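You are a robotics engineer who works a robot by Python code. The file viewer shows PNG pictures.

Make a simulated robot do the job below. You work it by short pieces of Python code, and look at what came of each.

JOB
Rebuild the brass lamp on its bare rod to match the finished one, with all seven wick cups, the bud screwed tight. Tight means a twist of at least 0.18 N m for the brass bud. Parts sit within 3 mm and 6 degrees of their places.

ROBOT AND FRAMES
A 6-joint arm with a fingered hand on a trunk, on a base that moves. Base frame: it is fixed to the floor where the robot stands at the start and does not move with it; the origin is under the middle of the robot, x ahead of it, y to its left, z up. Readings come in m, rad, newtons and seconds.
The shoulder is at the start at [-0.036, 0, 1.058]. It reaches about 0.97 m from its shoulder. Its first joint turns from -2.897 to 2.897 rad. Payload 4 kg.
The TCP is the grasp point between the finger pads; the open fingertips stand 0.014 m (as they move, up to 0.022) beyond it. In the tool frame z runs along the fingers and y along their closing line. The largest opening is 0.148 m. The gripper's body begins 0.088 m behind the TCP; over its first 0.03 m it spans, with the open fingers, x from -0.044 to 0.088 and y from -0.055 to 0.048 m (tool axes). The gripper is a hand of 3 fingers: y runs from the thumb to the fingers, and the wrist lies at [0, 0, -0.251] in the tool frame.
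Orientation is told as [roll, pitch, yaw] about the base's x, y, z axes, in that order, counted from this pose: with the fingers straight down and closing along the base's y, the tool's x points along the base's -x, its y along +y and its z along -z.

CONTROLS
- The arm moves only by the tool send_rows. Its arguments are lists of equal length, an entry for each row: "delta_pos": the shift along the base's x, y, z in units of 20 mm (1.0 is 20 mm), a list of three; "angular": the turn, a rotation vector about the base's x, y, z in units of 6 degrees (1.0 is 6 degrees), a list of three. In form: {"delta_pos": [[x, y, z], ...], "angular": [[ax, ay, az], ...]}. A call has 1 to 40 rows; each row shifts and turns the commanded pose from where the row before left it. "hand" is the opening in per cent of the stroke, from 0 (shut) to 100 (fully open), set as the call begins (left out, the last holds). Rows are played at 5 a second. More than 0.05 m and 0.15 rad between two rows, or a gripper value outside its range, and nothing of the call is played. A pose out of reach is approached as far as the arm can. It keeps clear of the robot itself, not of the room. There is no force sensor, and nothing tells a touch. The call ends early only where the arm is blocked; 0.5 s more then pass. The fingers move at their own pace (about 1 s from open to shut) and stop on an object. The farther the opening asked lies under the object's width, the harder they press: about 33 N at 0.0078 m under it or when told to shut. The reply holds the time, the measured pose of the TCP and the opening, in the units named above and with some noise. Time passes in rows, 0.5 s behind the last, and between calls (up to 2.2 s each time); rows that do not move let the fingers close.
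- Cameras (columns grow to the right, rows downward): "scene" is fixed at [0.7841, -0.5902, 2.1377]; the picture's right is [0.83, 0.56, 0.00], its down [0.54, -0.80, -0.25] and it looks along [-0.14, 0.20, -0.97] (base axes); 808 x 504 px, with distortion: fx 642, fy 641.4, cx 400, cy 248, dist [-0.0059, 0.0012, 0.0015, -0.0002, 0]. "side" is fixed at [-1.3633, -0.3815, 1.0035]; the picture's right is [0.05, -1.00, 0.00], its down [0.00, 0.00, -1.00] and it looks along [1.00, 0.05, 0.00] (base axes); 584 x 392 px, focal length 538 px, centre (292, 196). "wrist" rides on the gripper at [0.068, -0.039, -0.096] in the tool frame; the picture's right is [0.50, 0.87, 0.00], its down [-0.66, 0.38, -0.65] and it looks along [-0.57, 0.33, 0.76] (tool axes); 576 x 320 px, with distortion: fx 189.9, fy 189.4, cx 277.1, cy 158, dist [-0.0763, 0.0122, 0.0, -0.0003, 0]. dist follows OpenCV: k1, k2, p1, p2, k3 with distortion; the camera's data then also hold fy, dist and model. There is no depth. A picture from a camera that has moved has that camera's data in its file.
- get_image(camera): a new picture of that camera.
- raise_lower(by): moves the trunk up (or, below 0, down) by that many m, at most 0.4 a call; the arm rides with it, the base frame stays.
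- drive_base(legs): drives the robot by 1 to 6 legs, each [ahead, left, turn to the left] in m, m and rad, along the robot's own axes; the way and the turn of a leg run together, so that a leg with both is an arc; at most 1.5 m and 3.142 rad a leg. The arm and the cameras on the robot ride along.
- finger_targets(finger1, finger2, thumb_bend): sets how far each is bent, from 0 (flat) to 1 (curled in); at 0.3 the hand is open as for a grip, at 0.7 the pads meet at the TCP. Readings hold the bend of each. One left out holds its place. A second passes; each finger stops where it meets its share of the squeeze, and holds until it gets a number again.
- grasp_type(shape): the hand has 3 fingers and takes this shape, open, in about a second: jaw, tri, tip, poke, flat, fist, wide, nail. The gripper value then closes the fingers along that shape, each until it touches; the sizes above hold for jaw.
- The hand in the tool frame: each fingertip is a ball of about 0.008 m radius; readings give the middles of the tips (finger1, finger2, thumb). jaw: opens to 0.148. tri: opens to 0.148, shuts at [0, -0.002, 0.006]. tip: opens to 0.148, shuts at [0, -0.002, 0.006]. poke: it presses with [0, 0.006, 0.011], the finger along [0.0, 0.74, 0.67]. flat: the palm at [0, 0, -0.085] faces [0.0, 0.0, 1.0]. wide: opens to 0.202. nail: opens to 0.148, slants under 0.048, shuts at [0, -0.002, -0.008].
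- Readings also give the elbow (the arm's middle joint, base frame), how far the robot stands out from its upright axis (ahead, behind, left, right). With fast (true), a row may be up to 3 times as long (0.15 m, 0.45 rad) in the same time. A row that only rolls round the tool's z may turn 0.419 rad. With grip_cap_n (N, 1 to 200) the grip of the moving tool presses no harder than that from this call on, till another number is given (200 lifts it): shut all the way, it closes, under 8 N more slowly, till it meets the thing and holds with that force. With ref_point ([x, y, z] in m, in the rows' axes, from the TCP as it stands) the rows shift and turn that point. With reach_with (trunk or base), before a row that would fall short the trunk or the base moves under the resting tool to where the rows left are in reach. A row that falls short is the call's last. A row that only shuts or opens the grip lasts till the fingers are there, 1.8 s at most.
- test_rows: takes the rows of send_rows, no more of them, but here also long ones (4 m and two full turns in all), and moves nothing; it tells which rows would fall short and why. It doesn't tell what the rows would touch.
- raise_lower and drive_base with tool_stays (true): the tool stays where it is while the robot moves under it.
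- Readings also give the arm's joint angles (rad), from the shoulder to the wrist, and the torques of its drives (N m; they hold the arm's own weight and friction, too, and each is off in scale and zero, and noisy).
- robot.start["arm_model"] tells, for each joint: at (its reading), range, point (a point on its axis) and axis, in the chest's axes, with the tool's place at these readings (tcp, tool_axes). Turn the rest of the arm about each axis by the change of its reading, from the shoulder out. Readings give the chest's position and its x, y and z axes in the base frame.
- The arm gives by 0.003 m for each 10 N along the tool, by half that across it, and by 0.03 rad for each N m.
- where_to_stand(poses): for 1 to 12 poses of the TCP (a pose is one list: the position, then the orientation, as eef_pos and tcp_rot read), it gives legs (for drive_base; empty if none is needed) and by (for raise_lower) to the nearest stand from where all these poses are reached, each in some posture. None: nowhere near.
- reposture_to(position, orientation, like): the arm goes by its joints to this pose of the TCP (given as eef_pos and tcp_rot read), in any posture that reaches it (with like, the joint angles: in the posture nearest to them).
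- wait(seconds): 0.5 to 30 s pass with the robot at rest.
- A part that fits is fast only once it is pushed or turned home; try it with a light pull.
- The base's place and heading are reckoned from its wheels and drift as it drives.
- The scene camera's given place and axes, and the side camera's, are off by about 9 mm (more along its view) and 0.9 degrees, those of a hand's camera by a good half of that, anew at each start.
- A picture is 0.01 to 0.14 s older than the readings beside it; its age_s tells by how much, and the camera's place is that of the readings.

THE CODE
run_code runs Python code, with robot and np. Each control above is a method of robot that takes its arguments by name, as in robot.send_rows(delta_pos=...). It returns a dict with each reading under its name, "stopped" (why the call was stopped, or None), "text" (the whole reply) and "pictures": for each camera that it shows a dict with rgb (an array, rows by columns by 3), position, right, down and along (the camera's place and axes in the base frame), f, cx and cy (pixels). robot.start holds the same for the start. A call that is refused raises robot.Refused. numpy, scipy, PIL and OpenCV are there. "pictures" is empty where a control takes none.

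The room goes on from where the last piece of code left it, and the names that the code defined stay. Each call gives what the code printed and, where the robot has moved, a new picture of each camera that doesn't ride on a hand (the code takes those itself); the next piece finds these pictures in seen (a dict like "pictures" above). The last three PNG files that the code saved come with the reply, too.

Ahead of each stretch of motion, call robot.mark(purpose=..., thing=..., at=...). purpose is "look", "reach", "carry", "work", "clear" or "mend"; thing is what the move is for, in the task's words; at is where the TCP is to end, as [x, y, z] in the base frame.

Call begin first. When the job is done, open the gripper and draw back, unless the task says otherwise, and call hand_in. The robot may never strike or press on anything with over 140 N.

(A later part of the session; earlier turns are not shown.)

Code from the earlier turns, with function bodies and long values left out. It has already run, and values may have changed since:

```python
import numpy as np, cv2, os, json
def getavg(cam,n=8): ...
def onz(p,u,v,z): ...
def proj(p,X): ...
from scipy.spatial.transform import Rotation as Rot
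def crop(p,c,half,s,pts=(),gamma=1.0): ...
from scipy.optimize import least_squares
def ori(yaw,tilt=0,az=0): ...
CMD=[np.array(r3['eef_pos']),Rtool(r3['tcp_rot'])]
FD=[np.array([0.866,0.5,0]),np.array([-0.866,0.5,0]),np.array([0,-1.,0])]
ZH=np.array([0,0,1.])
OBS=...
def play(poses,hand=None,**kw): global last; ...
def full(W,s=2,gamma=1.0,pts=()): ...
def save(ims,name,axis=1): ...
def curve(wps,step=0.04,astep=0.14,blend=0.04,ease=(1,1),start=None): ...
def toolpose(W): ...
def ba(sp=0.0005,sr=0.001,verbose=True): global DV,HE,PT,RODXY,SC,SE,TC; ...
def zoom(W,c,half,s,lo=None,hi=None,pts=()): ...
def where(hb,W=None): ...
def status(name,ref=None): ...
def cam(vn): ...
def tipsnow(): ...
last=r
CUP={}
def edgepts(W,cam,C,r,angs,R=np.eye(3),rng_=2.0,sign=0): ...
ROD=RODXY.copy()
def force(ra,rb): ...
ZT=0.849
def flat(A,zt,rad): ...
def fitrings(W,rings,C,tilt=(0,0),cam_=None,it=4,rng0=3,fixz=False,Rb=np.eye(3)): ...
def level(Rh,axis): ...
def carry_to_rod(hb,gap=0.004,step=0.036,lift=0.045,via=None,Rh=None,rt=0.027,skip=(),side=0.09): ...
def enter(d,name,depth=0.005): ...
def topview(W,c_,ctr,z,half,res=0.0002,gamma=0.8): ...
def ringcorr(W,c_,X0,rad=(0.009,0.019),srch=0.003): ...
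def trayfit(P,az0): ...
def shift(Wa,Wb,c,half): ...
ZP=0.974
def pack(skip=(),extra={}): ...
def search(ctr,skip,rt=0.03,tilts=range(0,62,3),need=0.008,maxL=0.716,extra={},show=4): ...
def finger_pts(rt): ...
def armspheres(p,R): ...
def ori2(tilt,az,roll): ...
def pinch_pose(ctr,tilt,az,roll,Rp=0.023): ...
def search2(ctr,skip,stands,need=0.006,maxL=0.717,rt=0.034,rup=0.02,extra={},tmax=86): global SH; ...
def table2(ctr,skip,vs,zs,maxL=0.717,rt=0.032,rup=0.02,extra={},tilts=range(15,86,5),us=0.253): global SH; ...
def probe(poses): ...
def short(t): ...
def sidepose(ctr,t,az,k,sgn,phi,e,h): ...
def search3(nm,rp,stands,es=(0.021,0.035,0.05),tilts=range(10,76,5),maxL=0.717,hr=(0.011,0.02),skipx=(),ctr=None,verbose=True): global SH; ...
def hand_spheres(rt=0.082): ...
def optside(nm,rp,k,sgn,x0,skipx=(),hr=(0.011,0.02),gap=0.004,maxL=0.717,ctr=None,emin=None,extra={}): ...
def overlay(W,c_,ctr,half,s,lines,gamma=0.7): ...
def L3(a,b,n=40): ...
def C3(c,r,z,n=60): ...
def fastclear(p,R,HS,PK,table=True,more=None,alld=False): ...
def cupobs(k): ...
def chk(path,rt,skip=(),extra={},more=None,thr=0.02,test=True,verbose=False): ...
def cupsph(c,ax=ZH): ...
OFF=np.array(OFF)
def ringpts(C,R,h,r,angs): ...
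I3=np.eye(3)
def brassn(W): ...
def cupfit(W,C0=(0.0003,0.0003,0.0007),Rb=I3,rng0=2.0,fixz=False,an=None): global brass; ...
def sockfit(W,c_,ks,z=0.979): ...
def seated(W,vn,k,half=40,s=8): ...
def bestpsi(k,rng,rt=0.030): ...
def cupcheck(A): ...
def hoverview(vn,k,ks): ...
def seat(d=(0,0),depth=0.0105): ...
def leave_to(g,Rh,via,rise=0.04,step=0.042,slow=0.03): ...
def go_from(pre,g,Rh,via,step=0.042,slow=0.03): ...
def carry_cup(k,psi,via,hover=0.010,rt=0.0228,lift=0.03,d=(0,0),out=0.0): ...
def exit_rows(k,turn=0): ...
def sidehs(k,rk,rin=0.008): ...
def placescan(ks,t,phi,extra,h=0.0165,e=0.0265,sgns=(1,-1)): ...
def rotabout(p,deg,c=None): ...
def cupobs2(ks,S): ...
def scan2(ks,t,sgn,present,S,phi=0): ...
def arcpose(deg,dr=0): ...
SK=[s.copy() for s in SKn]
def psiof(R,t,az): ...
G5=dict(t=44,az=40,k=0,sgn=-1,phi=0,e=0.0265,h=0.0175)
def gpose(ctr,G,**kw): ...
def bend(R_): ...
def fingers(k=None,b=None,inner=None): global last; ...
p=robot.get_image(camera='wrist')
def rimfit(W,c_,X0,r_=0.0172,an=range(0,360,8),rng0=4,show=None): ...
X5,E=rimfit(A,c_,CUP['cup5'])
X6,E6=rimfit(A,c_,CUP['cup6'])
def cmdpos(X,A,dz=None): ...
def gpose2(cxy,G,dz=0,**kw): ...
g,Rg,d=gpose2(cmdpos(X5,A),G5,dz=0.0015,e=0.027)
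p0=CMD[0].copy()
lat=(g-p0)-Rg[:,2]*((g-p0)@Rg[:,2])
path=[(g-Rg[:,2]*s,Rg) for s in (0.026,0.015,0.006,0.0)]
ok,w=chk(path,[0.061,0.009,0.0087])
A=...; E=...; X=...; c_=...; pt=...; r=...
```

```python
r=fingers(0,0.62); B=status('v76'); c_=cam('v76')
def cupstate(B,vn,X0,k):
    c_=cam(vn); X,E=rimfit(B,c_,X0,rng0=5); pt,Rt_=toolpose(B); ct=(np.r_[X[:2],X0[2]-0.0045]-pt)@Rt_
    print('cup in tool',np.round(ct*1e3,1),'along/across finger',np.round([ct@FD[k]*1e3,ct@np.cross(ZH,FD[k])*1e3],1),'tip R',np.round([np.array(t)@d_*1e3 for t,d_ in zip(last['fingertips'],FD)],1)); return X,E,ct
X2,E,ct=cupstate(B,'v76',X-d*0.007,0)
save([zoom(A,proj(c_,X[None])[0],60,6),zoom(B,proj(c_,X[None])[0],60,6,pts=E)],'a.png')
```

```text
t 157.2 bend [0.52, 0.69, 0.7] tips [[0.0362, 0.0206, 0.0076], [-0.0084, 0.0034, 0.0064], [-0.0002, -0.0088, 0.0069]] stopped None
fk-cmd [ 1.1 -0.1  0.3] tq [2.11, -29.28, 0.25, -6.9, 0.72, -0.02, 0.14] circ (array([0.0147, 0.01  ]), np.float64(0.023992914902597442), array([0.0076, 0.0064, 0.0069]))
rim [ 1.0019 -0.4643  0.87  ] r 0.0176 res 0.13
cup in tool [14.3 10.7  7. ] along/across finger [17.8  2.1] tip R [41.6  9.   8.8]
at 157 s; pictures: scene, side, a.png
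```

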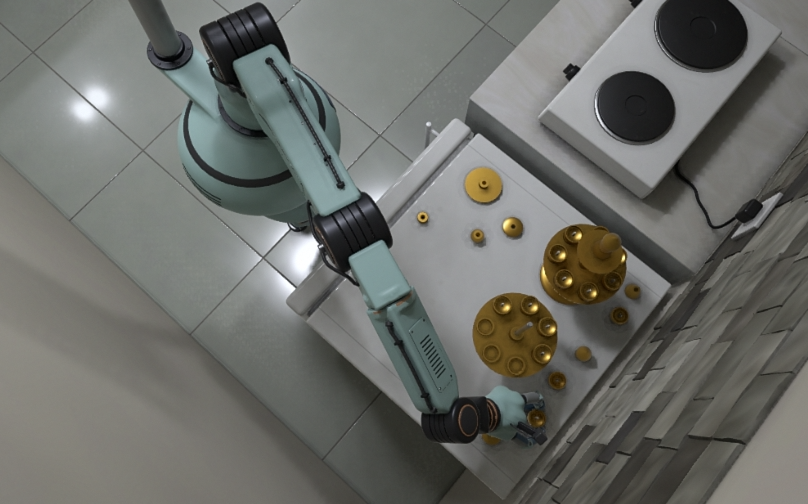

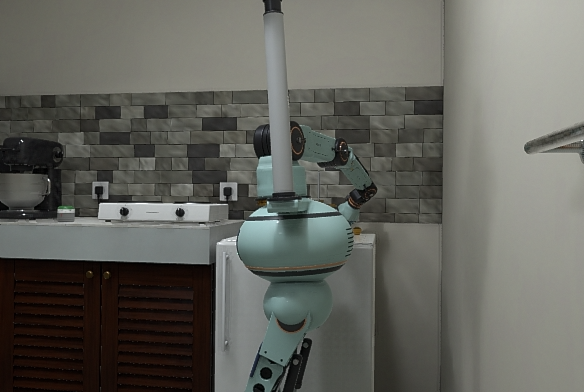

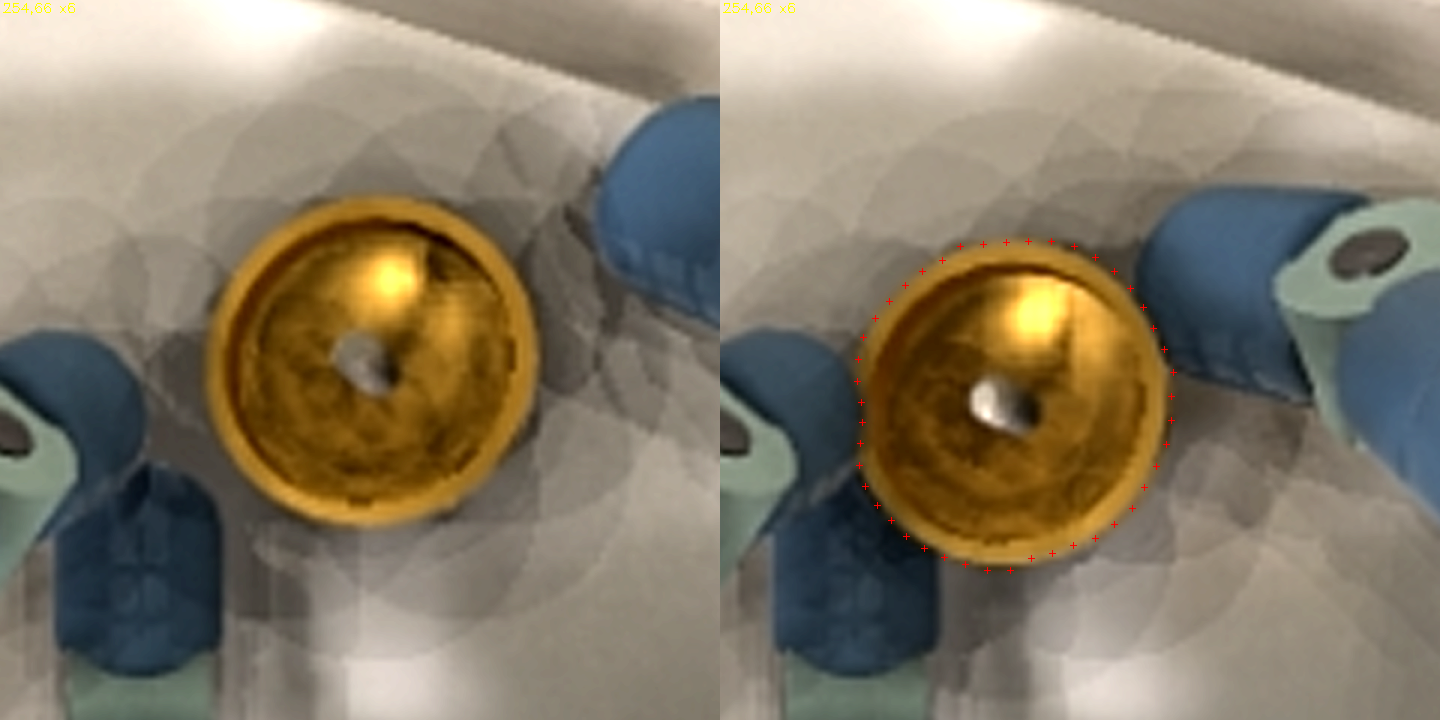

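```python
robot.mark(purpose='carry',thing='wick cup',at=[0.905,-0.43,1.0])
p0=CMD[0].copy(); R_=CMD[1].copy()
r=play([(p0,R_),(p0,R_),(p0+[0,0,0.004],R_),(p0+[-0.002,-0.002,0.011],R_)]); print(r['bend'],r['fingertips'])
B2=status('v77'); X3,E,ct=cupstate(B2,'v77',X2+[-0.002,-0.002,0.011],0)
cc=proj(TC,(0.02*FD[0]+0.004*ZH)[None])[0]
save([zoom(B,cc,50,7),zoom(B2,cc,50,7)],'a.png')
```

```text
t 158.5 pos [0.9855, -0.4573, 0.8818] err mm [ 1.7  0.2 -1.2] rad [ 0.     0.002 -0.002] w 0.0307 stopped None {"joints allow a turn about the tool's z of": [1.92, -3.84]}
[0.52, 0.7, 0.69] [[0.0365, 0.0212, 0.0084], [-0.0084, 0.0034, 0.0064], [-0.0004, -0.0085, 0.0061]]
fk-cmd [ 1.4 -0.1 -0.1] tq [2.11, -29.78, 0.66, -7.2, 0.84, -0.09, 0.17] circ (array([0.0148, 0.0104]), np.float64(0.024239035127544703), array([0.0084, 0.0064, 0.0061]))
rim [ 0.999  -0.4675  0.881 ] r 0.0175 res 0.14
cup in tool [14.2 10.5  6. ] along/across finger [17.6  2. ] tip R [42.2  9.   8.5]
at 158 s; pictures: scene, side, a.png
```

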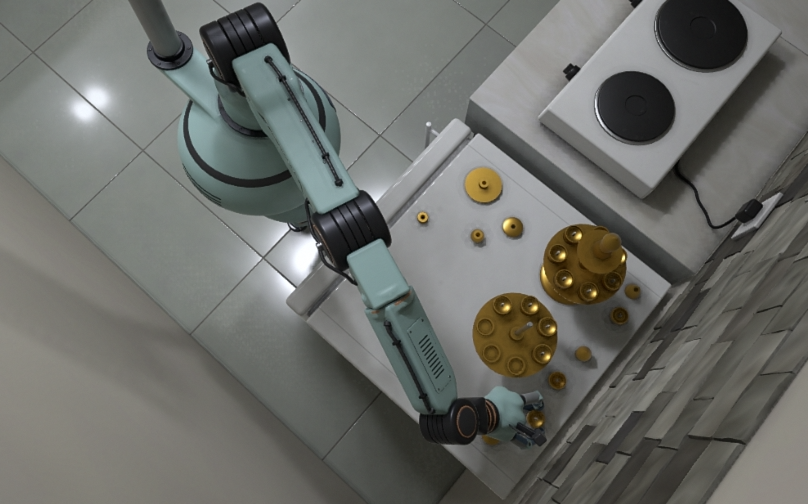

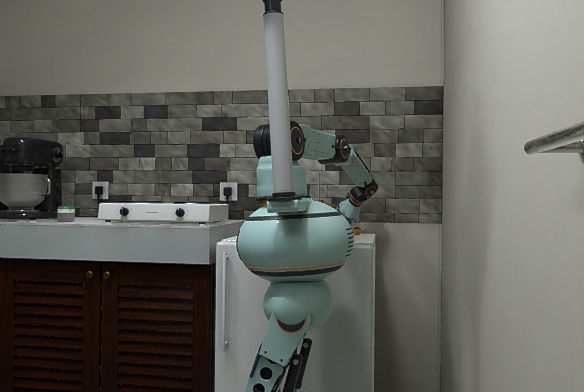

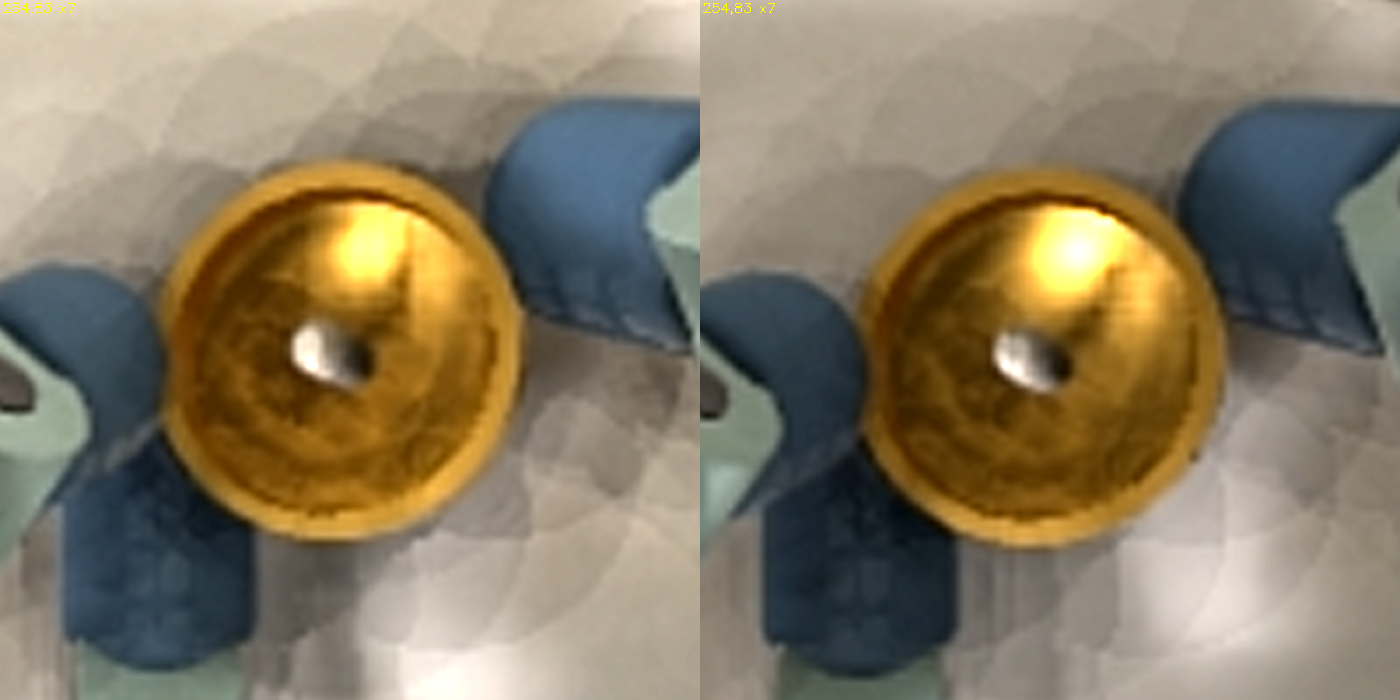

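```python
for k in ('cup5','cup5w'): OBS.pop(k,None)
def Rz(deg): return Rot.from_euler('z',np.radians(deg)).as_matrix()
DN=Rg.T@-ZH; CT=np.array([0.0143,0.0106,0.0066]); FT=CT+DN*0.0165; CSs=cupsph(CT,DN)
OFF2=np.array([0.0016,0.0018,-0.0008])
def footpose(xy,z,R,off=None): return (np.r_[xy[:2],z]-R@FT-(OFF2 if off is None else off),R)
for daz in (25,30,35,40):
    p_,Rp=footpose(SK[0],ZP,Rz(daz)@Rg); print(daz,fastclear(p_+OFF,Rp,hand_spheres([0.05,0.009,0.009]),pack(('tray',))))
Rp=Rz(35)@Rg; tgt,_=footpose(SK[0],ZP+0.010,Rp); f0=CMD[0]+OFF2+Rg@FT
path=curve([footpose(f0[:2]+[-0.02,-0.02],0.91,Rz(3)@Rg),footpose((0.965,-0.485),0.99,Rz(16)@Rg),footpose((0.93,-0.455),1.008,Rz(29)@Rg),(tgt+[0,0,0.014],Rp)],step=0.034,astep=0.12,blend=0.03)+[(tgt+[0,0,0.006],Rp),(tgt,Rp)]
ok,w=chk(path,[0.043,0.009,0.009],more=CSs,skip=('table',))
def hover2(vn,k,ks):
    A=status(vn); c_=cam(vn); print('rings',sockfit(A,c_,ks).tolist())
    w_,p_,R_=where(FT,A); print('foot-socket',np.round((w_[:2]-SK[k])*1e3,1),round(w_[2],4),'toolpose-cmd',np.round((p_-CMD[0])*1e3,1))
    ring=np.concatenate([C3(SK[j],0.0158,0.979,24) for j in range(7)]+[C3(ROD,0.078,0.974,70)])
    save([full(A,2,pts=proj(c_,ring)),zoom(A,proj(TC,CT[None])[0],45,7,pts=proj(c_,ring))],'a.png'); return A,w_[:2]-SK[k]
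if ok and w>0.004:
    robot.mark(purpose='carry',thing='wick cup',at=list(map(float,tgt-[0,0,0.01])))
    r=play(path); print(r['fingertips']); A,dd=hover2('v78',0,(5,6))
```

```text
25 (np.float64(0.01386000098579327), 'rod', np.float64(0.6725776247847053), np.float64(0.12838380595768775))
30 (np.float64(0.015489487052648215), 'hub', np.float64(0.6881333706782972), np.float64(0.12838380595768775))
35 (np.float64(0.016901476267855185), 'hub', np.float64(0.7036074299546379), np.float64(0.12838380595768775))
40 (np.float64(0.01841653466219765), 'hub', np.float64(0.7188910899796265), np.float64(0.12838380595768775))
rows 11 clear {'rod': (18.6, 8), 'tray': (5.8, 10), 's1': (15.5, 10)} L 0.7275 j7 [0.63 1.01] j6min 1.02 dq 0.29
would fall short: row 6 (row 6: the arm is stretched; short by 0.01 m and 0.052 rad; another posture of the arm reaches the last pose; with reach_with the robot looks for a place from which the rows a
at 158 s; pictures: scene, side
```

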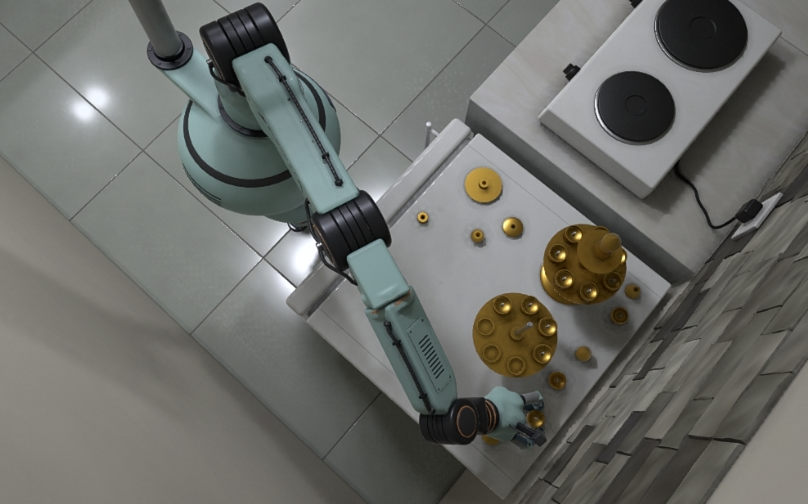

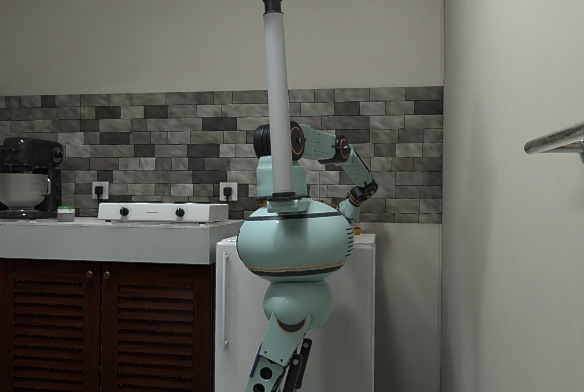

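```python
Rp=Rz(25)@Rg; tgt,_=footpose(SK[0],ZP+0.010,Rp)
path=curve([footpose(f0[:2]+[-0.018,-0.016],0.91,Rz(1)@Rg),footpose((0.968,-0.482),0.99,Rz(7)@Rg),footpose((0.93,-0.452),1.008,Rz(18)@Rg),(tgt+[0,0,0.014],Rp)],step=0.034,astep=0.12,blend=0.03)+[(tgt+[0,0,0.006],Rp),(tgt,Rp)]
ok,w=chk(path,[0.043,0.009,0.009],more=CSs,skip=('table',))
if ok and w>0.004:
    robot.mark(purpose='carry',thing='wick cup',at=list(map(float,tgt-[0,0,0.01])))
    r=play(path); print(r['fingertips']); A,dd=hover2('v78',0,(5,6))
```

```text
rows 10 clear {'rod': (13.9, 7), 'tray': (5.8, 9), 'hub': (18.2, 9), 's1': (16.2, 9)} L 0.7098 j7 [0.63 0.94] j6min 1.01 dq 0.11
every row is in reach
t 161.0 pos [0.8875, -0.4161, 1.0062] err mm [ 1.3  1.1 -1.3] rad [-0.001 -0.002  0.002] w 0.0306 stopped None {"joints allow a turn about the tool's z of": [2.269, -3.491]}
[[0.0365, 0.0212, 0.0084], [-0.0087, 0.0041, 0.005], [0.0, -0.0077, 0.0036]]
fk-cmd [ 0.9  0.6 -1.3] tq [1.93, -27.18, 0.18, -6.8, 0.82, 0.19, 0.12] circ (array([0.0142, 0.0119]), np.float64(0.024177545325813402), array([0.0084, 0.005 , 0.0036]))
rings [[-2.7, 1.5], [-1.6, 1.9]]
foot-socket [-1.   0.9] 0.9846 toolpose-cmd [ 0.5  2.6 -0.2]
at 161 s; pictures: scene, side, a.png
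```

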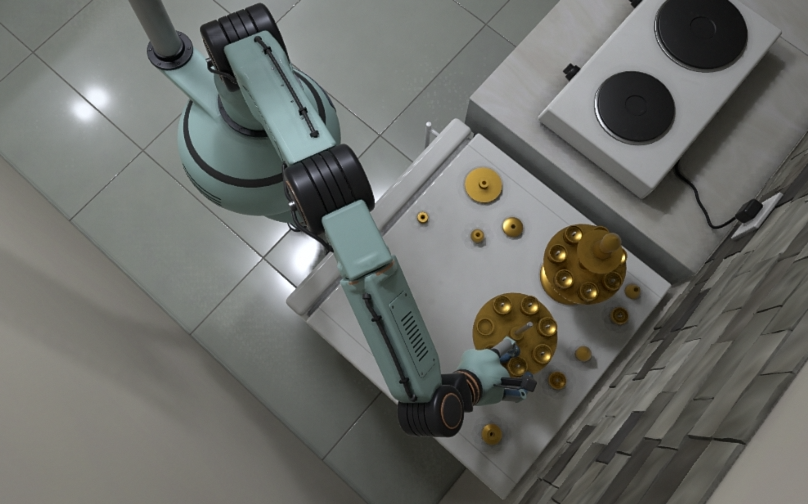

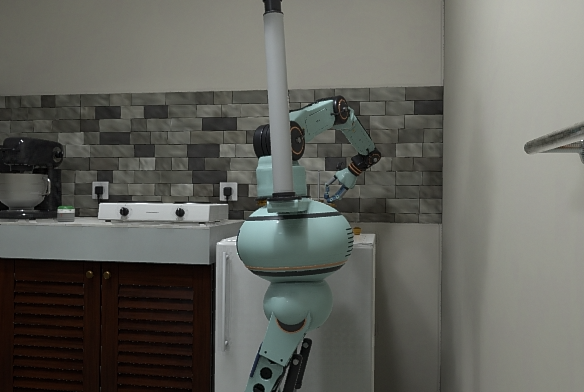

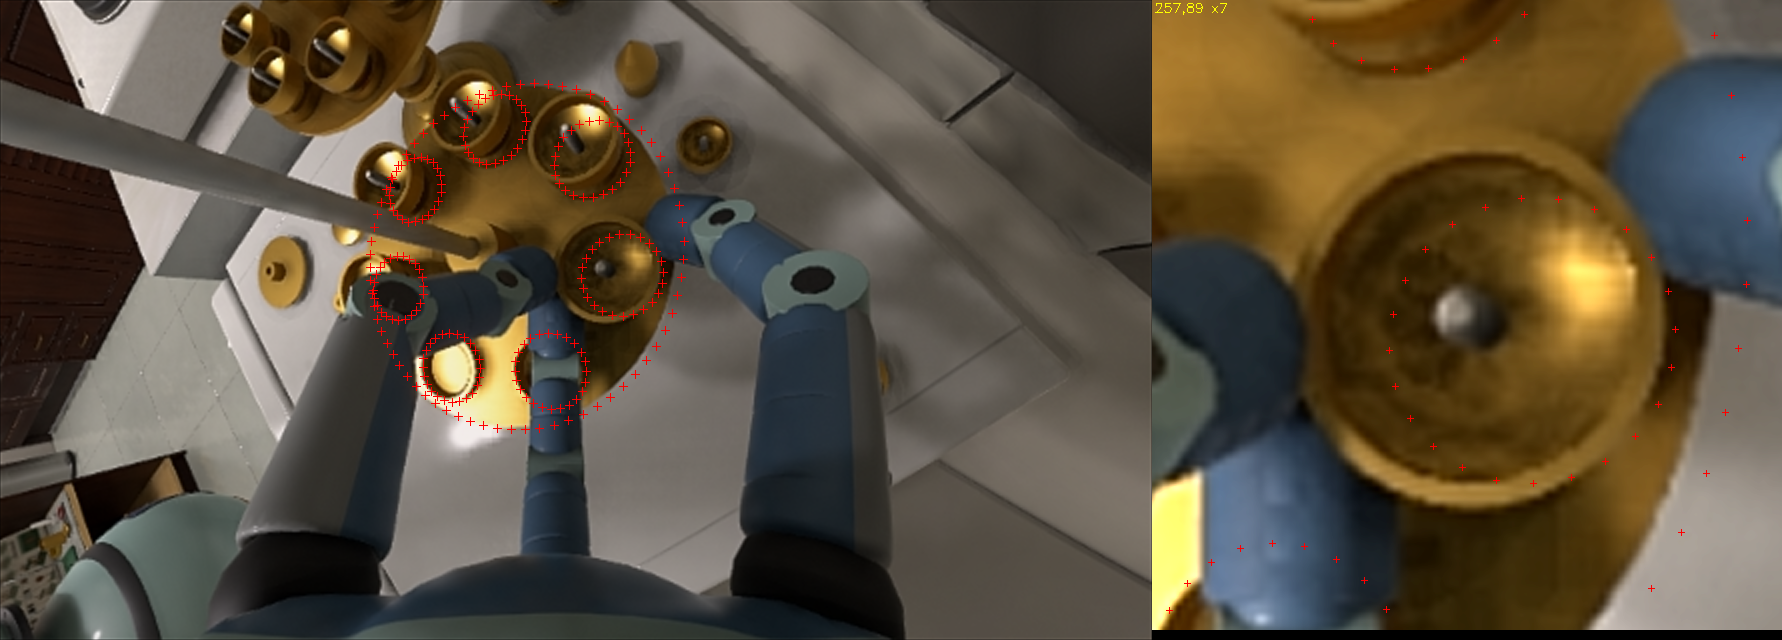

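```python
def outline(W,c_,ctr,r_,z,angs,rng0=6,useb=True,freez=False):
    x=np.r_[ctr[:2],z].astype(float); Wb=brassn(W) if useb else W
    for it in range(4):
        E=edgepts(Wb,c_,x,r_,list(angs),I3,rng0 if it==0 else 1.5)
        def f(c):
            P=np.array([onz(c_,u,v,c[2]) for u,v,_ in E]); return np.r_[(np.linalg.norm(P[:,:2]-c[:2],axis=1)-r_)/2e-4,(c[2]-z)/(0.02 if freez else 1e-5)]
        s=least_squares(f,x,loss='cauchy',x_scale=1e-3); x=s.x
    print('ctr off',np.round((x-np.r_[ctr[:2],z])*1e3,1),'res',round(np.median(np.abs(s.fun))*0.2,2)); return x,E[:,:2]
c_=cam('v78')
angs=list(range(-100,-64,4))+list(range(-34,0,4))+list(range(-165,-125,4))
xt,E1=outline(A,c_,ROD,0.078,0.974,angs); xt2,_=outline(A,c_,ROD,0.078,0.974,angs,freez=True)
x5,E2=outline(A,c_,SK[5]+xt[:2]-ROD[:2],0.0158,0.979,range(0,360,15),rng0=2,useb=False)
pt,Rt_=toolpose(A); Xr=pt+Rt_@(CT-DN*0.0045)
xc,E3=outline(A,c_,Xr,0.0172,Xr[2],range(0,360,10),rng0=3,useb=False,freez=True)
print('rim',np.round(xc,4),'socket',np.round(SK[0]+xt[:2]-ROD[:2],4),'wick tip',np.round(onz(c_,299.9,133.1,xc[2]+0.009),4))
save([full(A,2,pts=np.r_[E1,E2]),zoom(A,proj(TC,CT[None])[0],45,7,pts=E3)],'a.png')
```

```text
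ctr off [-2.5  3.1  0. ] res 0.26
ctr off [-2.6  3.2  1. ] res 0.18
ctr off [ 1.8  0.3 -0. ] res 0.8
ctr off [-0.9 -0.2 -6.6] res 0.19
rim [ 0.9031 -0.4194  0.999 ] socket [ 0.9026 -0.4169] wick tip [ 0.904  -0.4194  1.008 ]
at 161 s; pictures: a.png
```

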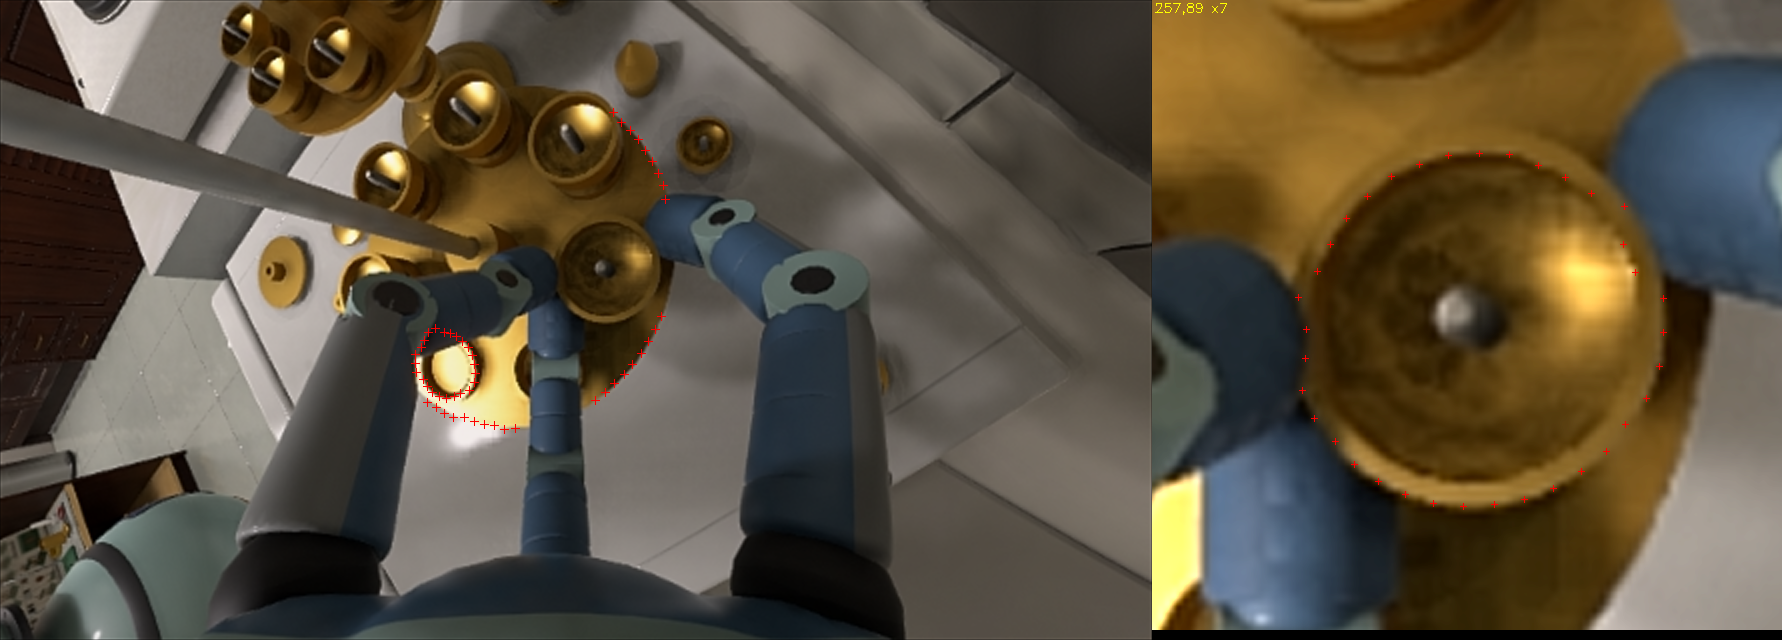

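```python
rimc=onz(c_,303.8,134.5,1.0035); wt=onz(c_,299.9,133.1,1.0125); print(np.round(rimc,4),np.round(wt,4))
cB=cam('v77'); rB=onz(cB,302.1,133.7,0.881); wB=onz(cB,298.6,133.3,0.890); print('ref lean',np.round((wB-rB)[:2]*1e3,1),'now',np.round((wt-rimc)[:2]*1e3,1))
cA=cam('v75'); 
Snow=getavg('scene',8)
ring=np.concatenate([C3(SK[j],0.0147,0.979,16) for j in range(7)])
hubc=onz(c_,237.5,123,0.9945); print('hub',np.round((hubc[:2]-ROD[:2])*1e3,1))
tv=topview(A,c_,ROD,0.979,0.09,res=0.0002)
for X_ in np.concatenate([C3(SK[j]+[-0.0022,0.0019],0.0158,0.979,24) for j in range(7)]+[C3(np.array(ROD[:2])+[-0.0022,0.0019],0.004,0.979,8)]):
    cv2.circle(tv,(int((X_[0]-ROD[0]+0.09)/0.0002),int((ROD[1]+0.09-X_[1])/0.0002)),2,(255,0,0),-1)
save([tv,crop(Snow,(515,335),(50,50),9,pts=proj(SC,ring))],'a.png')
```

```text
[ 0.9047 -0.4208  1.0035] [ 0.9043 -0.4206  1.0125]
ref lean [-0.8 -0.2] now [-0.4  0.2]
hub [0.2 0.4]
at 161 s; pictures: a.png
```

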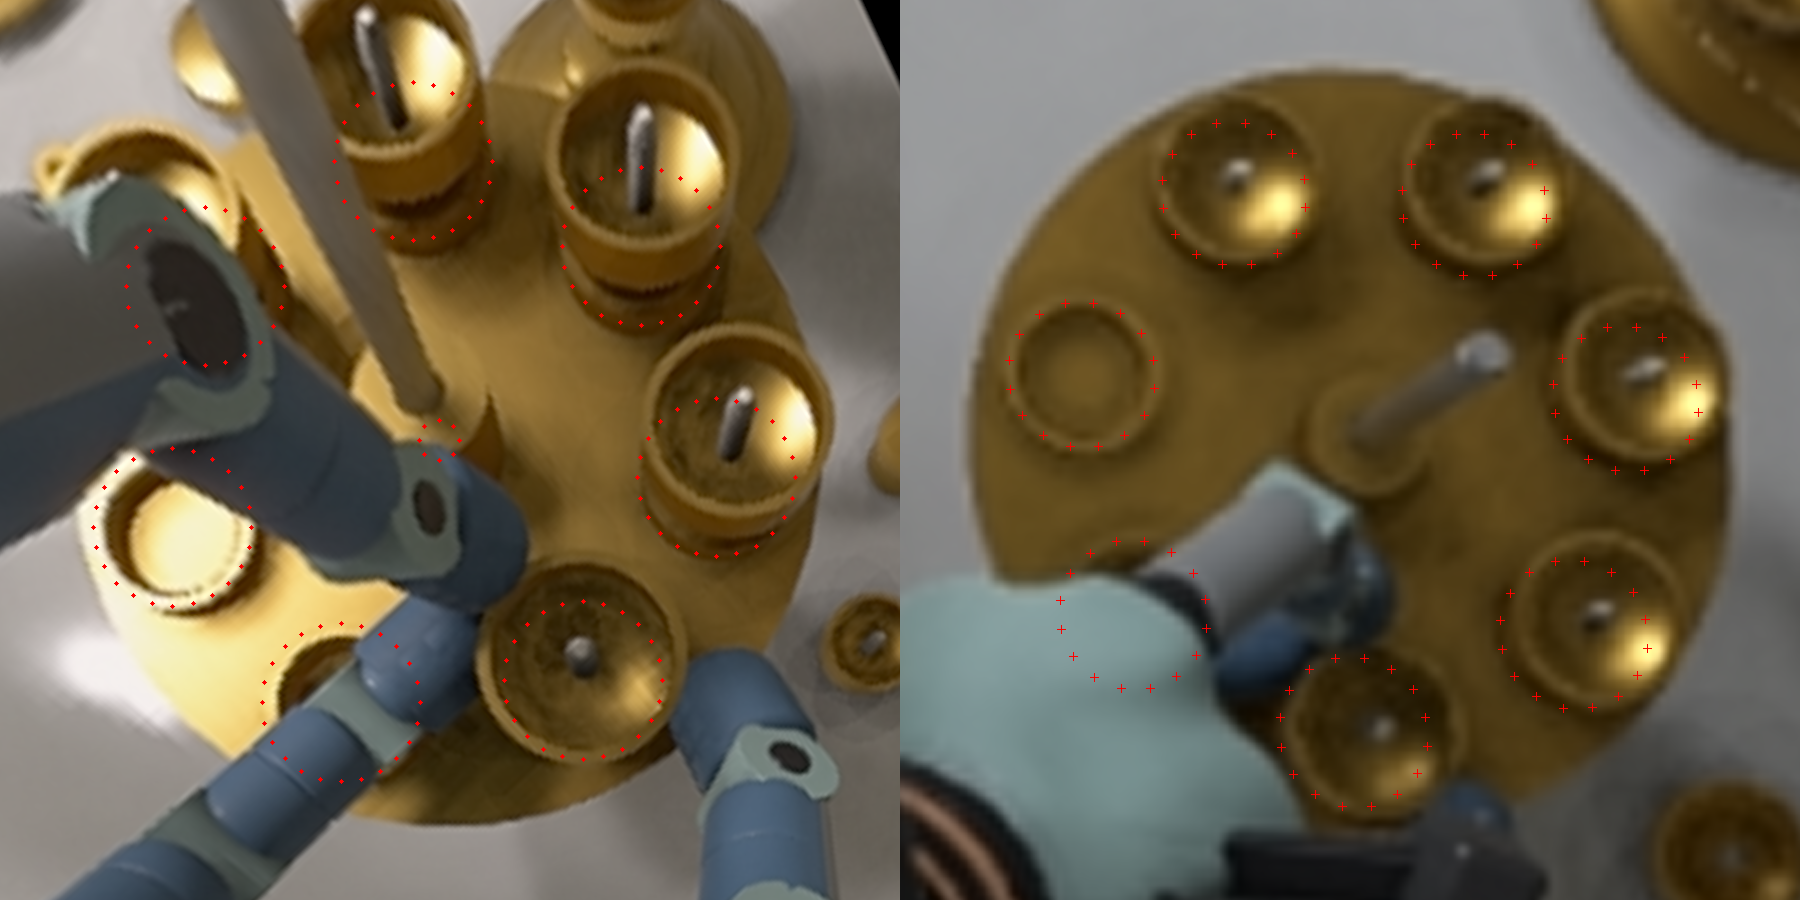

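```python
def seat2(d,depth):
    r0=last; p0=CMD[0]+np.r_[d,0]; zs=(0.001,0.004,0.007,depth) if np.hypot(*d)>0.0012 else (depth*0.4,depth*0.8,depth)
    r=play([(p0-[0,0,z],CMD[1]) for z in zs]); F=force(r0,r); print('force',F,r['fingertips']); return F
F=seat2((-0.0009,0.0023),0.0092); A2=status('v79'); cc=proj(TC,CT[None])[0]
save([zoom(A,cc,45,7),zoom(A2,cc,45,7)],'a.png')
```

```text
t 162.3 pos [0.8862, -0.4148, 0.9975] err mm [ 0.9  0.1 -0.8] rad [-0.001 -0.002  0.001] w 0.0311 stopped None {"joints allow a turn about the tool's z of": [2.269, -3.491]}
force [ 0.7 -0.3  0.8] [[0.0365, 0.0212, 0.0084], [-0.0078, 0.0047, 0.0058], [0.0003, -0.0071, 0.0061]]
fk-cmd [ 0.6  0.4 -0.3] tq [1.92, -26.56, 0.71, -6.12, 0.65, 0.29, 0.23] circ (array([0.0149, 0.0116]), np.float64(0.023681957264854774), array([0.0084, 0.0058, 0.0061]))
at 162 s; pictures: scene, side, a.png
```

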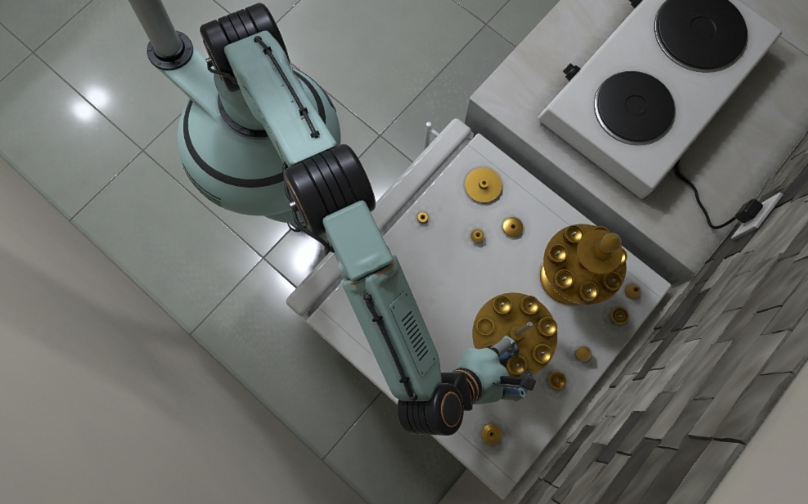

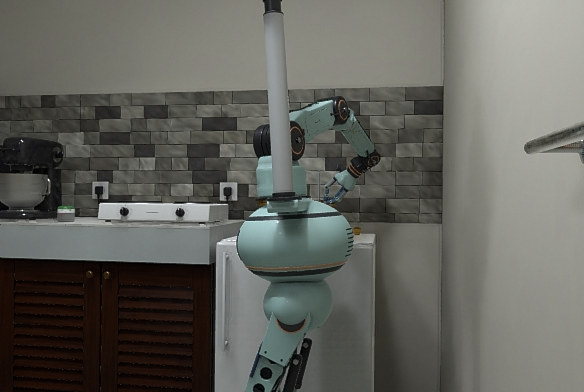

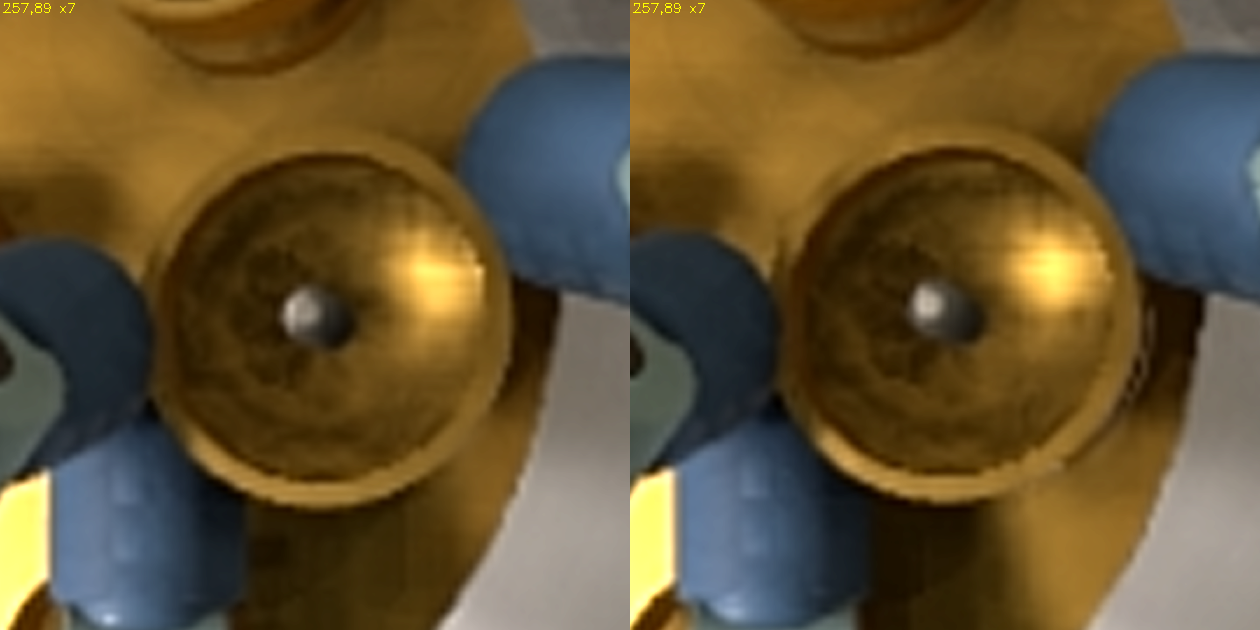

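```python
robot.mark(purpose='clear',thing='wick cup',at=list(map(float,CMD[0]-CMD[1][:,2]*0.04)))
r=fingers(0,0.42); A3=status('v80'); c_=cam('v80')
xt,E1=outline(A3,c_,ROD,0.0775,0.974,angs)
o=xt[:2]-ROD[:2]; pts=np.r_[np.array(C3(SK[0]+o,0.0172,0.995,18)),[np.r_[SK[0]+o,1.004]]]
save([zoom(A2,cc,45,7),zoom(A3,cc,45,7,pts=proj(c_,pts))],'a.png')
```

```text
t 163.6 bend [0.43, 0.7, 0.7] tips [[0.0501, 0.0285, 0.0065], [-0.0072, 0.0044, 0.0055], [0.0003, -0.0071, 0.0061]] stopped None
fk-cmd [ 0.1  0.  -0.5] tq [1.93, -26.6, 0.17, -5.93, 0.57, 0.1, 0.18] circ (array([0.022 , 0.0152]), np.float64(0.031109335398711926), array([0.0065, 0.0055, 0.0061]))
ctr off [-0.9  1.2  0. ] res 0.36
at 164 s; pictures: scene, side, a.png
```

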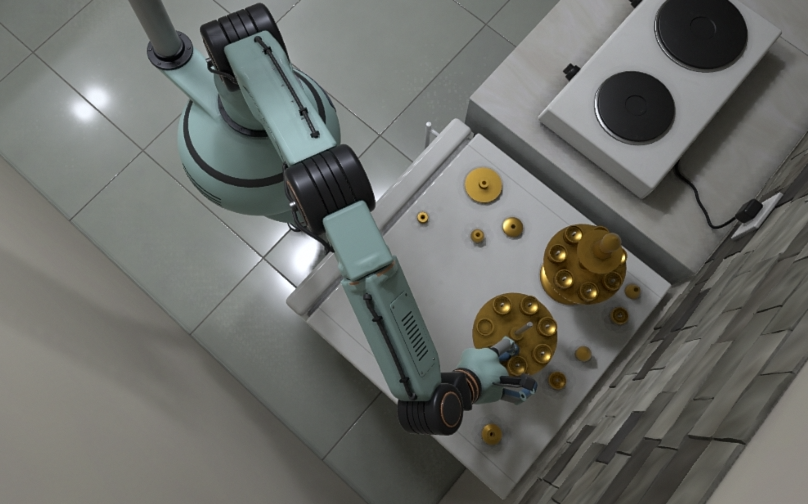

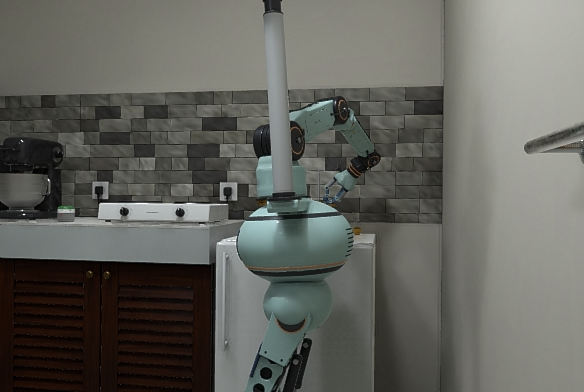

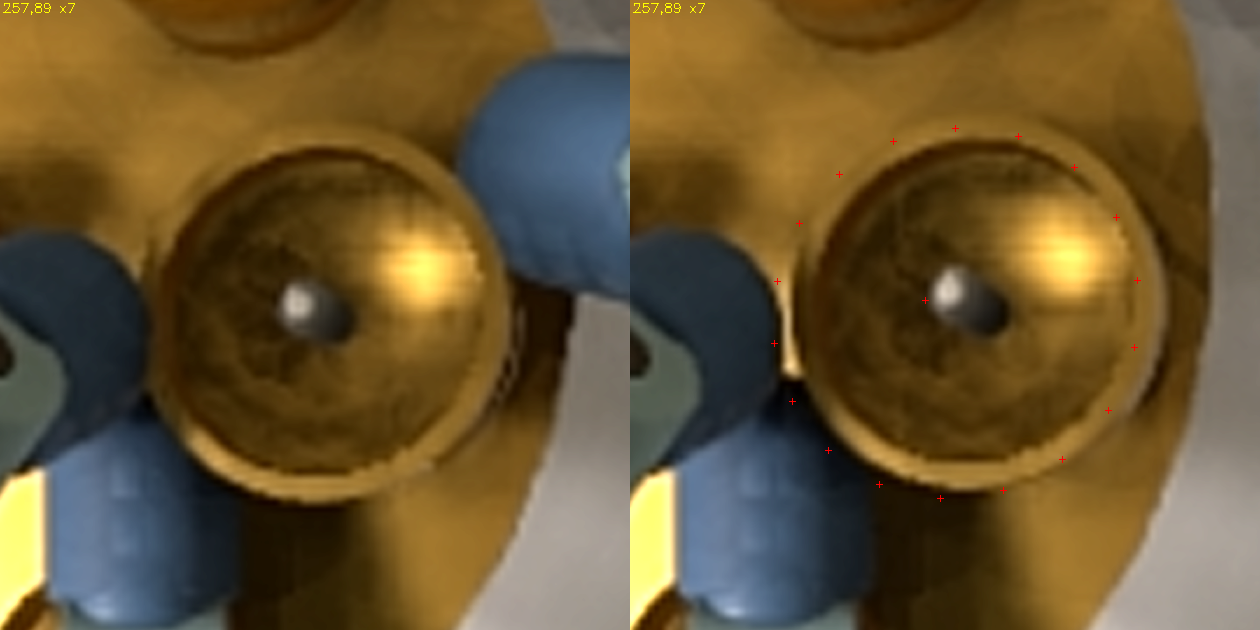

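```python
OBS.update(cupobs2([0],SK))
X6t=np.array([1.0006,-0.3826]); OBS['cup6']=(X6t,)+OBS['cup6'][1:]; OBS['cup6w']=(X6t,)+OBS['cup6w'][1:]
x6=optside('cup6',0.017,2,1,(46,32,-1,48,16.5),hr=(0.0155,0.018),maxL=0.715,gap=0.006)
G6=dict(t=47,az=32,k=2,sgn=1,phi=-1.5,e=0.0505,h=0.017)
g,Rg,d=gpose2(X6t,G6); HS=sidehs(2,0.082); PK=pack(())
print(psiof(Rg,47,32),{k:round(float(v)*1e3,1) for k,v in fastclear(g,Rg,HS,PK,alld=True)[0].items() if v<0.025},fastclear(g,Rg,HS,PK)[2])
def bestway(g,Rg,HS,PK,dist=0.05,own=(),maxL=0.717,n=6):
    res=[]
    for el in (20,35,50,65,80,90):
        for az in range(0,360,15):
            w=np.array([np.cos(np.radians(el))*np.cos(np.radians(az)),np.cos(np.radians(el))*np.sin(np.radians(az)),np.sin(np.radians(el))]); m=(9,'');Lm=0
            for s in np.linspace(0,dist,11)[1:]:
                c,L=fastclear(g+w*s,Rg,HS,PK,alld=True); Lm=max(Lm,L); c.pop('table')
                for k in own: c[k]+=0.005
                k=min(c,key=c.get); m=min(m,(c[k],k))
            if Lm<=maxL: res.append((round(float(m[0])*1e3,1),m[1],el,az))
    res.sort(reverse=True); print(res[:n])
bestway(g,Rg,HS,PK,own=('cup6',)); bestway(g,Rg,HS,PK,dist=0.10,own=('cup6',))
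```

```text
cup6 k 2 sgn 1 clear 11.3 tray L 0.7150 tb 1.0 hin 18.0 hout 15.5 pen 0.0 [47.8 33.  -2.4 51.  16.4]
-146.5 {'cup6': 3.4, 'cup6w': 17.4, 'tray': 8.6, 's1': 17.5, 's0': 17.0, 'wall': 23.7, 'table': 1.2} 0.7119095828999383
[(8.0, 'cup6', 35, 240), (7.2, 'cup6', 50, 255), (6.8, 'tray', 65, 270), (6.3, 'tray', 50, 240), (5.7, 'tray', 65, 255), (5.5, 'tray', 35, 225)]
[(8.0, 'cup6', 35, 240), (7.2, 'cup6', 50, 255), (4.5, 'tray', 80, 300), (3.2, 'tray', 20, 210), (2.8, 'tray', 80, 15), (2.4, 'tray', 80, 285)]
at 164 s; pictures: none, as the robot has not moved
```

```python
def dirv(el,az): return np.array([np.cos(np.radians(el))*np.cos(np.radians(az)),np.cos(np.radians(el))*np.sin(np.radians(az)),np.sin(np.radians(el))])
G6=dict(t=47,az=32.5,k=2,sgn=1,phi=-1.5,e=0.0515,h=0.017)
g,Rg,d=gpose2(X6t-[0.002,0.001],G6,dz=0.001); w6=dirv(36,243); hov=g+w6*0.042
p0=CMD[0].copy(); R_=CMD[1].copy(); dn=R_@FD[0]
pre=[(p0-dn*0.003-R_[:,2]*0.006+[0,0,0.002],R_),(p0-dn*0.003-R_[:,2]*0.022+[0,0,0.006],R_)]
path=pre+curve([(p0-R_[:,2]*0.05+[0,-0.01,0.004],ori(-172,44,60)),(np.array([0.90,-0.53,1.0]),ori(-162,45,47)),(g+w6*0.115+[0.003,-0.003,0],ori(-152,47,36)),(hov,Rg)],step=0.04,astep=0.13,blend=0.04,start=pre[-1],ease=(0,1))
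ok,w=chk(path,[0.059,0.008,0.008]); _c=CMD[:]
print({k:round(float(v)*1e3,1) for rr in ([0.008,0.008,0.082],) for k,v in fastclear(hov+OFF,Rg,hand_spheres(rr),pack(()),alld=True)[0].items() if v<0.03})
```

```text
rows 10 clear {'rod': (12.7, 0), 'vase': (13.5, 8), 'tray': (1.2, 0), 'hub': (13.5, 0), 's0': (-0.4, 0), 's0w': (13.8, 0), 'wall': (4.7, 9)} L 0.7139 j7 [-0.07  0.63] j6min 0.89 dq 0.13
every row is in reach
{'cup6': 17.9, 'cup6w': 24.1, 'vase': 17.6, 'tray': 17.1, 's0': 23.5, 'table': 26.9}
at 164 s; pictures: scene, side
```

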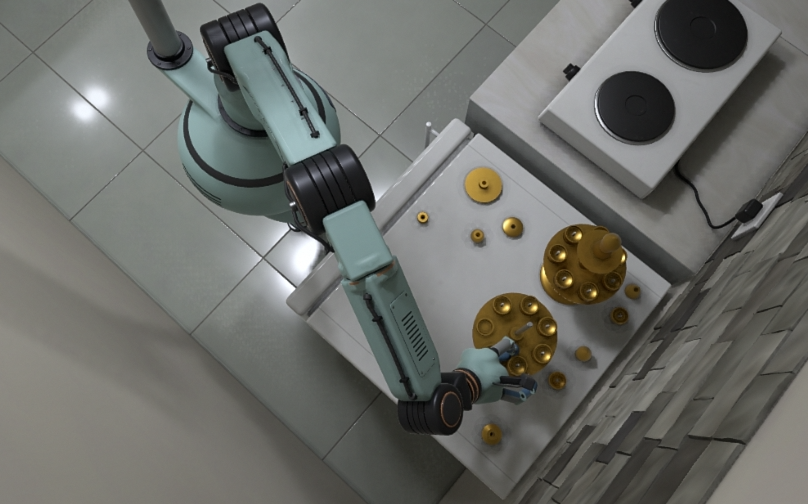

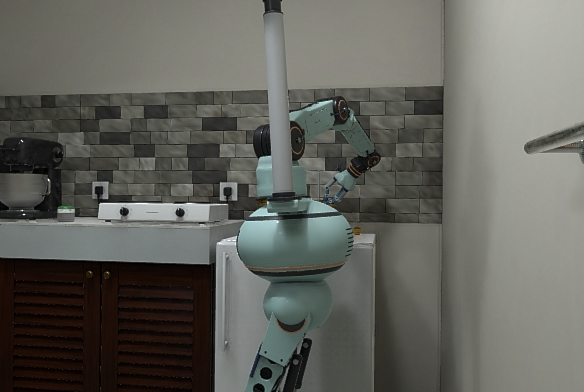

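```python
hov=g+w6*0.06
path=pre+curve([(p0-R_[:,2]*0.05+[0,-0.01,0.004],ori(-172,44,60)),(np.array([0.90,-0.53,1.0]),ori(-162,45,47)),(g+w6*0.115+[0.003,-0.003,0],ori(-152,47,36)),(hov,Rg)],step=0.04,astep=0.13,blend=0.04,start=pre[-1],ease=(0,1))
ok,w=chk(path,[0.059,0.008,0.008],skip=('s0',))
print({k:round(float(v)*1e3,1) for rr in ([0.008,0.008,0.082],) for k,v in fastclear(hov+OFF,Rg,hand_spheres(rr),pack(()),alld=True)[0].items() if v<0.03})
if ok:
    robot.mark(purpose='reach',thing='wick cup',at=list(map(float,g)))
    r=play(path,grip_cap_n=200); r=fingers(2,0.3,0.7); A=status('v81'); c_=cam('v81')
    X6,E=rimfit(A,c_,np.r_[X6t,0.87]); print('toolpose-cmd',np.round((toolpose(A)[0]-CMD[0])*1e3,1))
    save([full(A,2,pts=proj(c_,np.array(C3(ROD,0.0775,0.974,70)))),zoom(A,proj(c_,X6[None])[0],40,8,pts=E)],'a.png')
```

```text
rows 10 clear {'rod': (12.7, 0), 'vase': (14.2, 9), 'tray': (1.2, 0), 'hub': (13.5, 0), 's0w': (13.8, 0), 'wall': (9.8, 9)} L 0.714 j7 [-0.08  0.63] j6min 0.91 dq 0.13
every row is in reach
{'vase': 14.2, 'tray': 14.7, 's0': 23.5}
t 166.0 pos [1.0011, -0.474, 0.9075] err mm [-0.5 -2.1  0.5] rad [ 0.003 -0.002 -0.004] w 0.0487 stopped None {"joints allow a turn about the tool's z of": [2.967, -2.793]}
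t 167.3 bend [0.68, 0.7, 0.33] tips [[0.0087, 0.0062, 0.0064], [-0.0067, 0.0036, 0.0056], [0.0007, -0.0779, 0.0068]] stopped None
fk-cmd [-0.4 -1.   0.4] tq [2.11, -29.18, 0.67, -7.2, 0.7, -0.07, 0.21] circ (array([ 0.0079, -0.0362]), np.float64(0.042364387896779945), array([0.0064, 0.0056, 0.0068]))
rim [ 1.     -0.3811  0.87  ] r 0.0171 res 0.09
toolpose-cmd [0.7 0.6 0.4]
Traceback (most recent call last):
  File "code145", line 10, in <module>
    save([full(A,2,pts=proj(c_,np.array(C3(ROD,0.0775,0.974,70)))),zoom(A,proj(c_,X6[None])[0],40,8,pts=E)],'a.png')
          ~~~~^^^^^^^^^^^^^^^^^^^^^^^^^^^^^^^^^^^^^^^^^^^^^^^^^^^^
  File "code16", line 19, in full
    def full(W,s=2,gamma=1.0,pts=()): return crop(W,(288,160),(288,160),s,pts,gamma)
                                             ~~~~^^^^^^^^^^^^^^^^^^^^^^^^^^^^^^^^^^^
  File "code7", line 15, in crop
    a=M@np.array([q_[0],q_[1],1]); cv2.drawMarker(im,(int(round(a[0])),int(round(a[1]))),(255,0,0),cv2.MARKER_CROSS,9,1)
                                   ~~~~~~~~~~~~~~^^^^^^^^^^^^^^^^^^^^^^^^^^^^^^^^^^^^^^^^^^^^^^^^^^^^^^^^^^^^^^^^^^^^^^^
cv2.error: OpenCV(4.12.0) :-1: error: (-5:Bad argument) in function 'drawMarker'
> Overload resolution failed:
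>  - Can't parse 'position'. Sequence item with index 0 has a wrong type
>  - Can't parse 'position'. Sequence item with index 0 has a wrong type
at 167 s; pictures: scene, side
```

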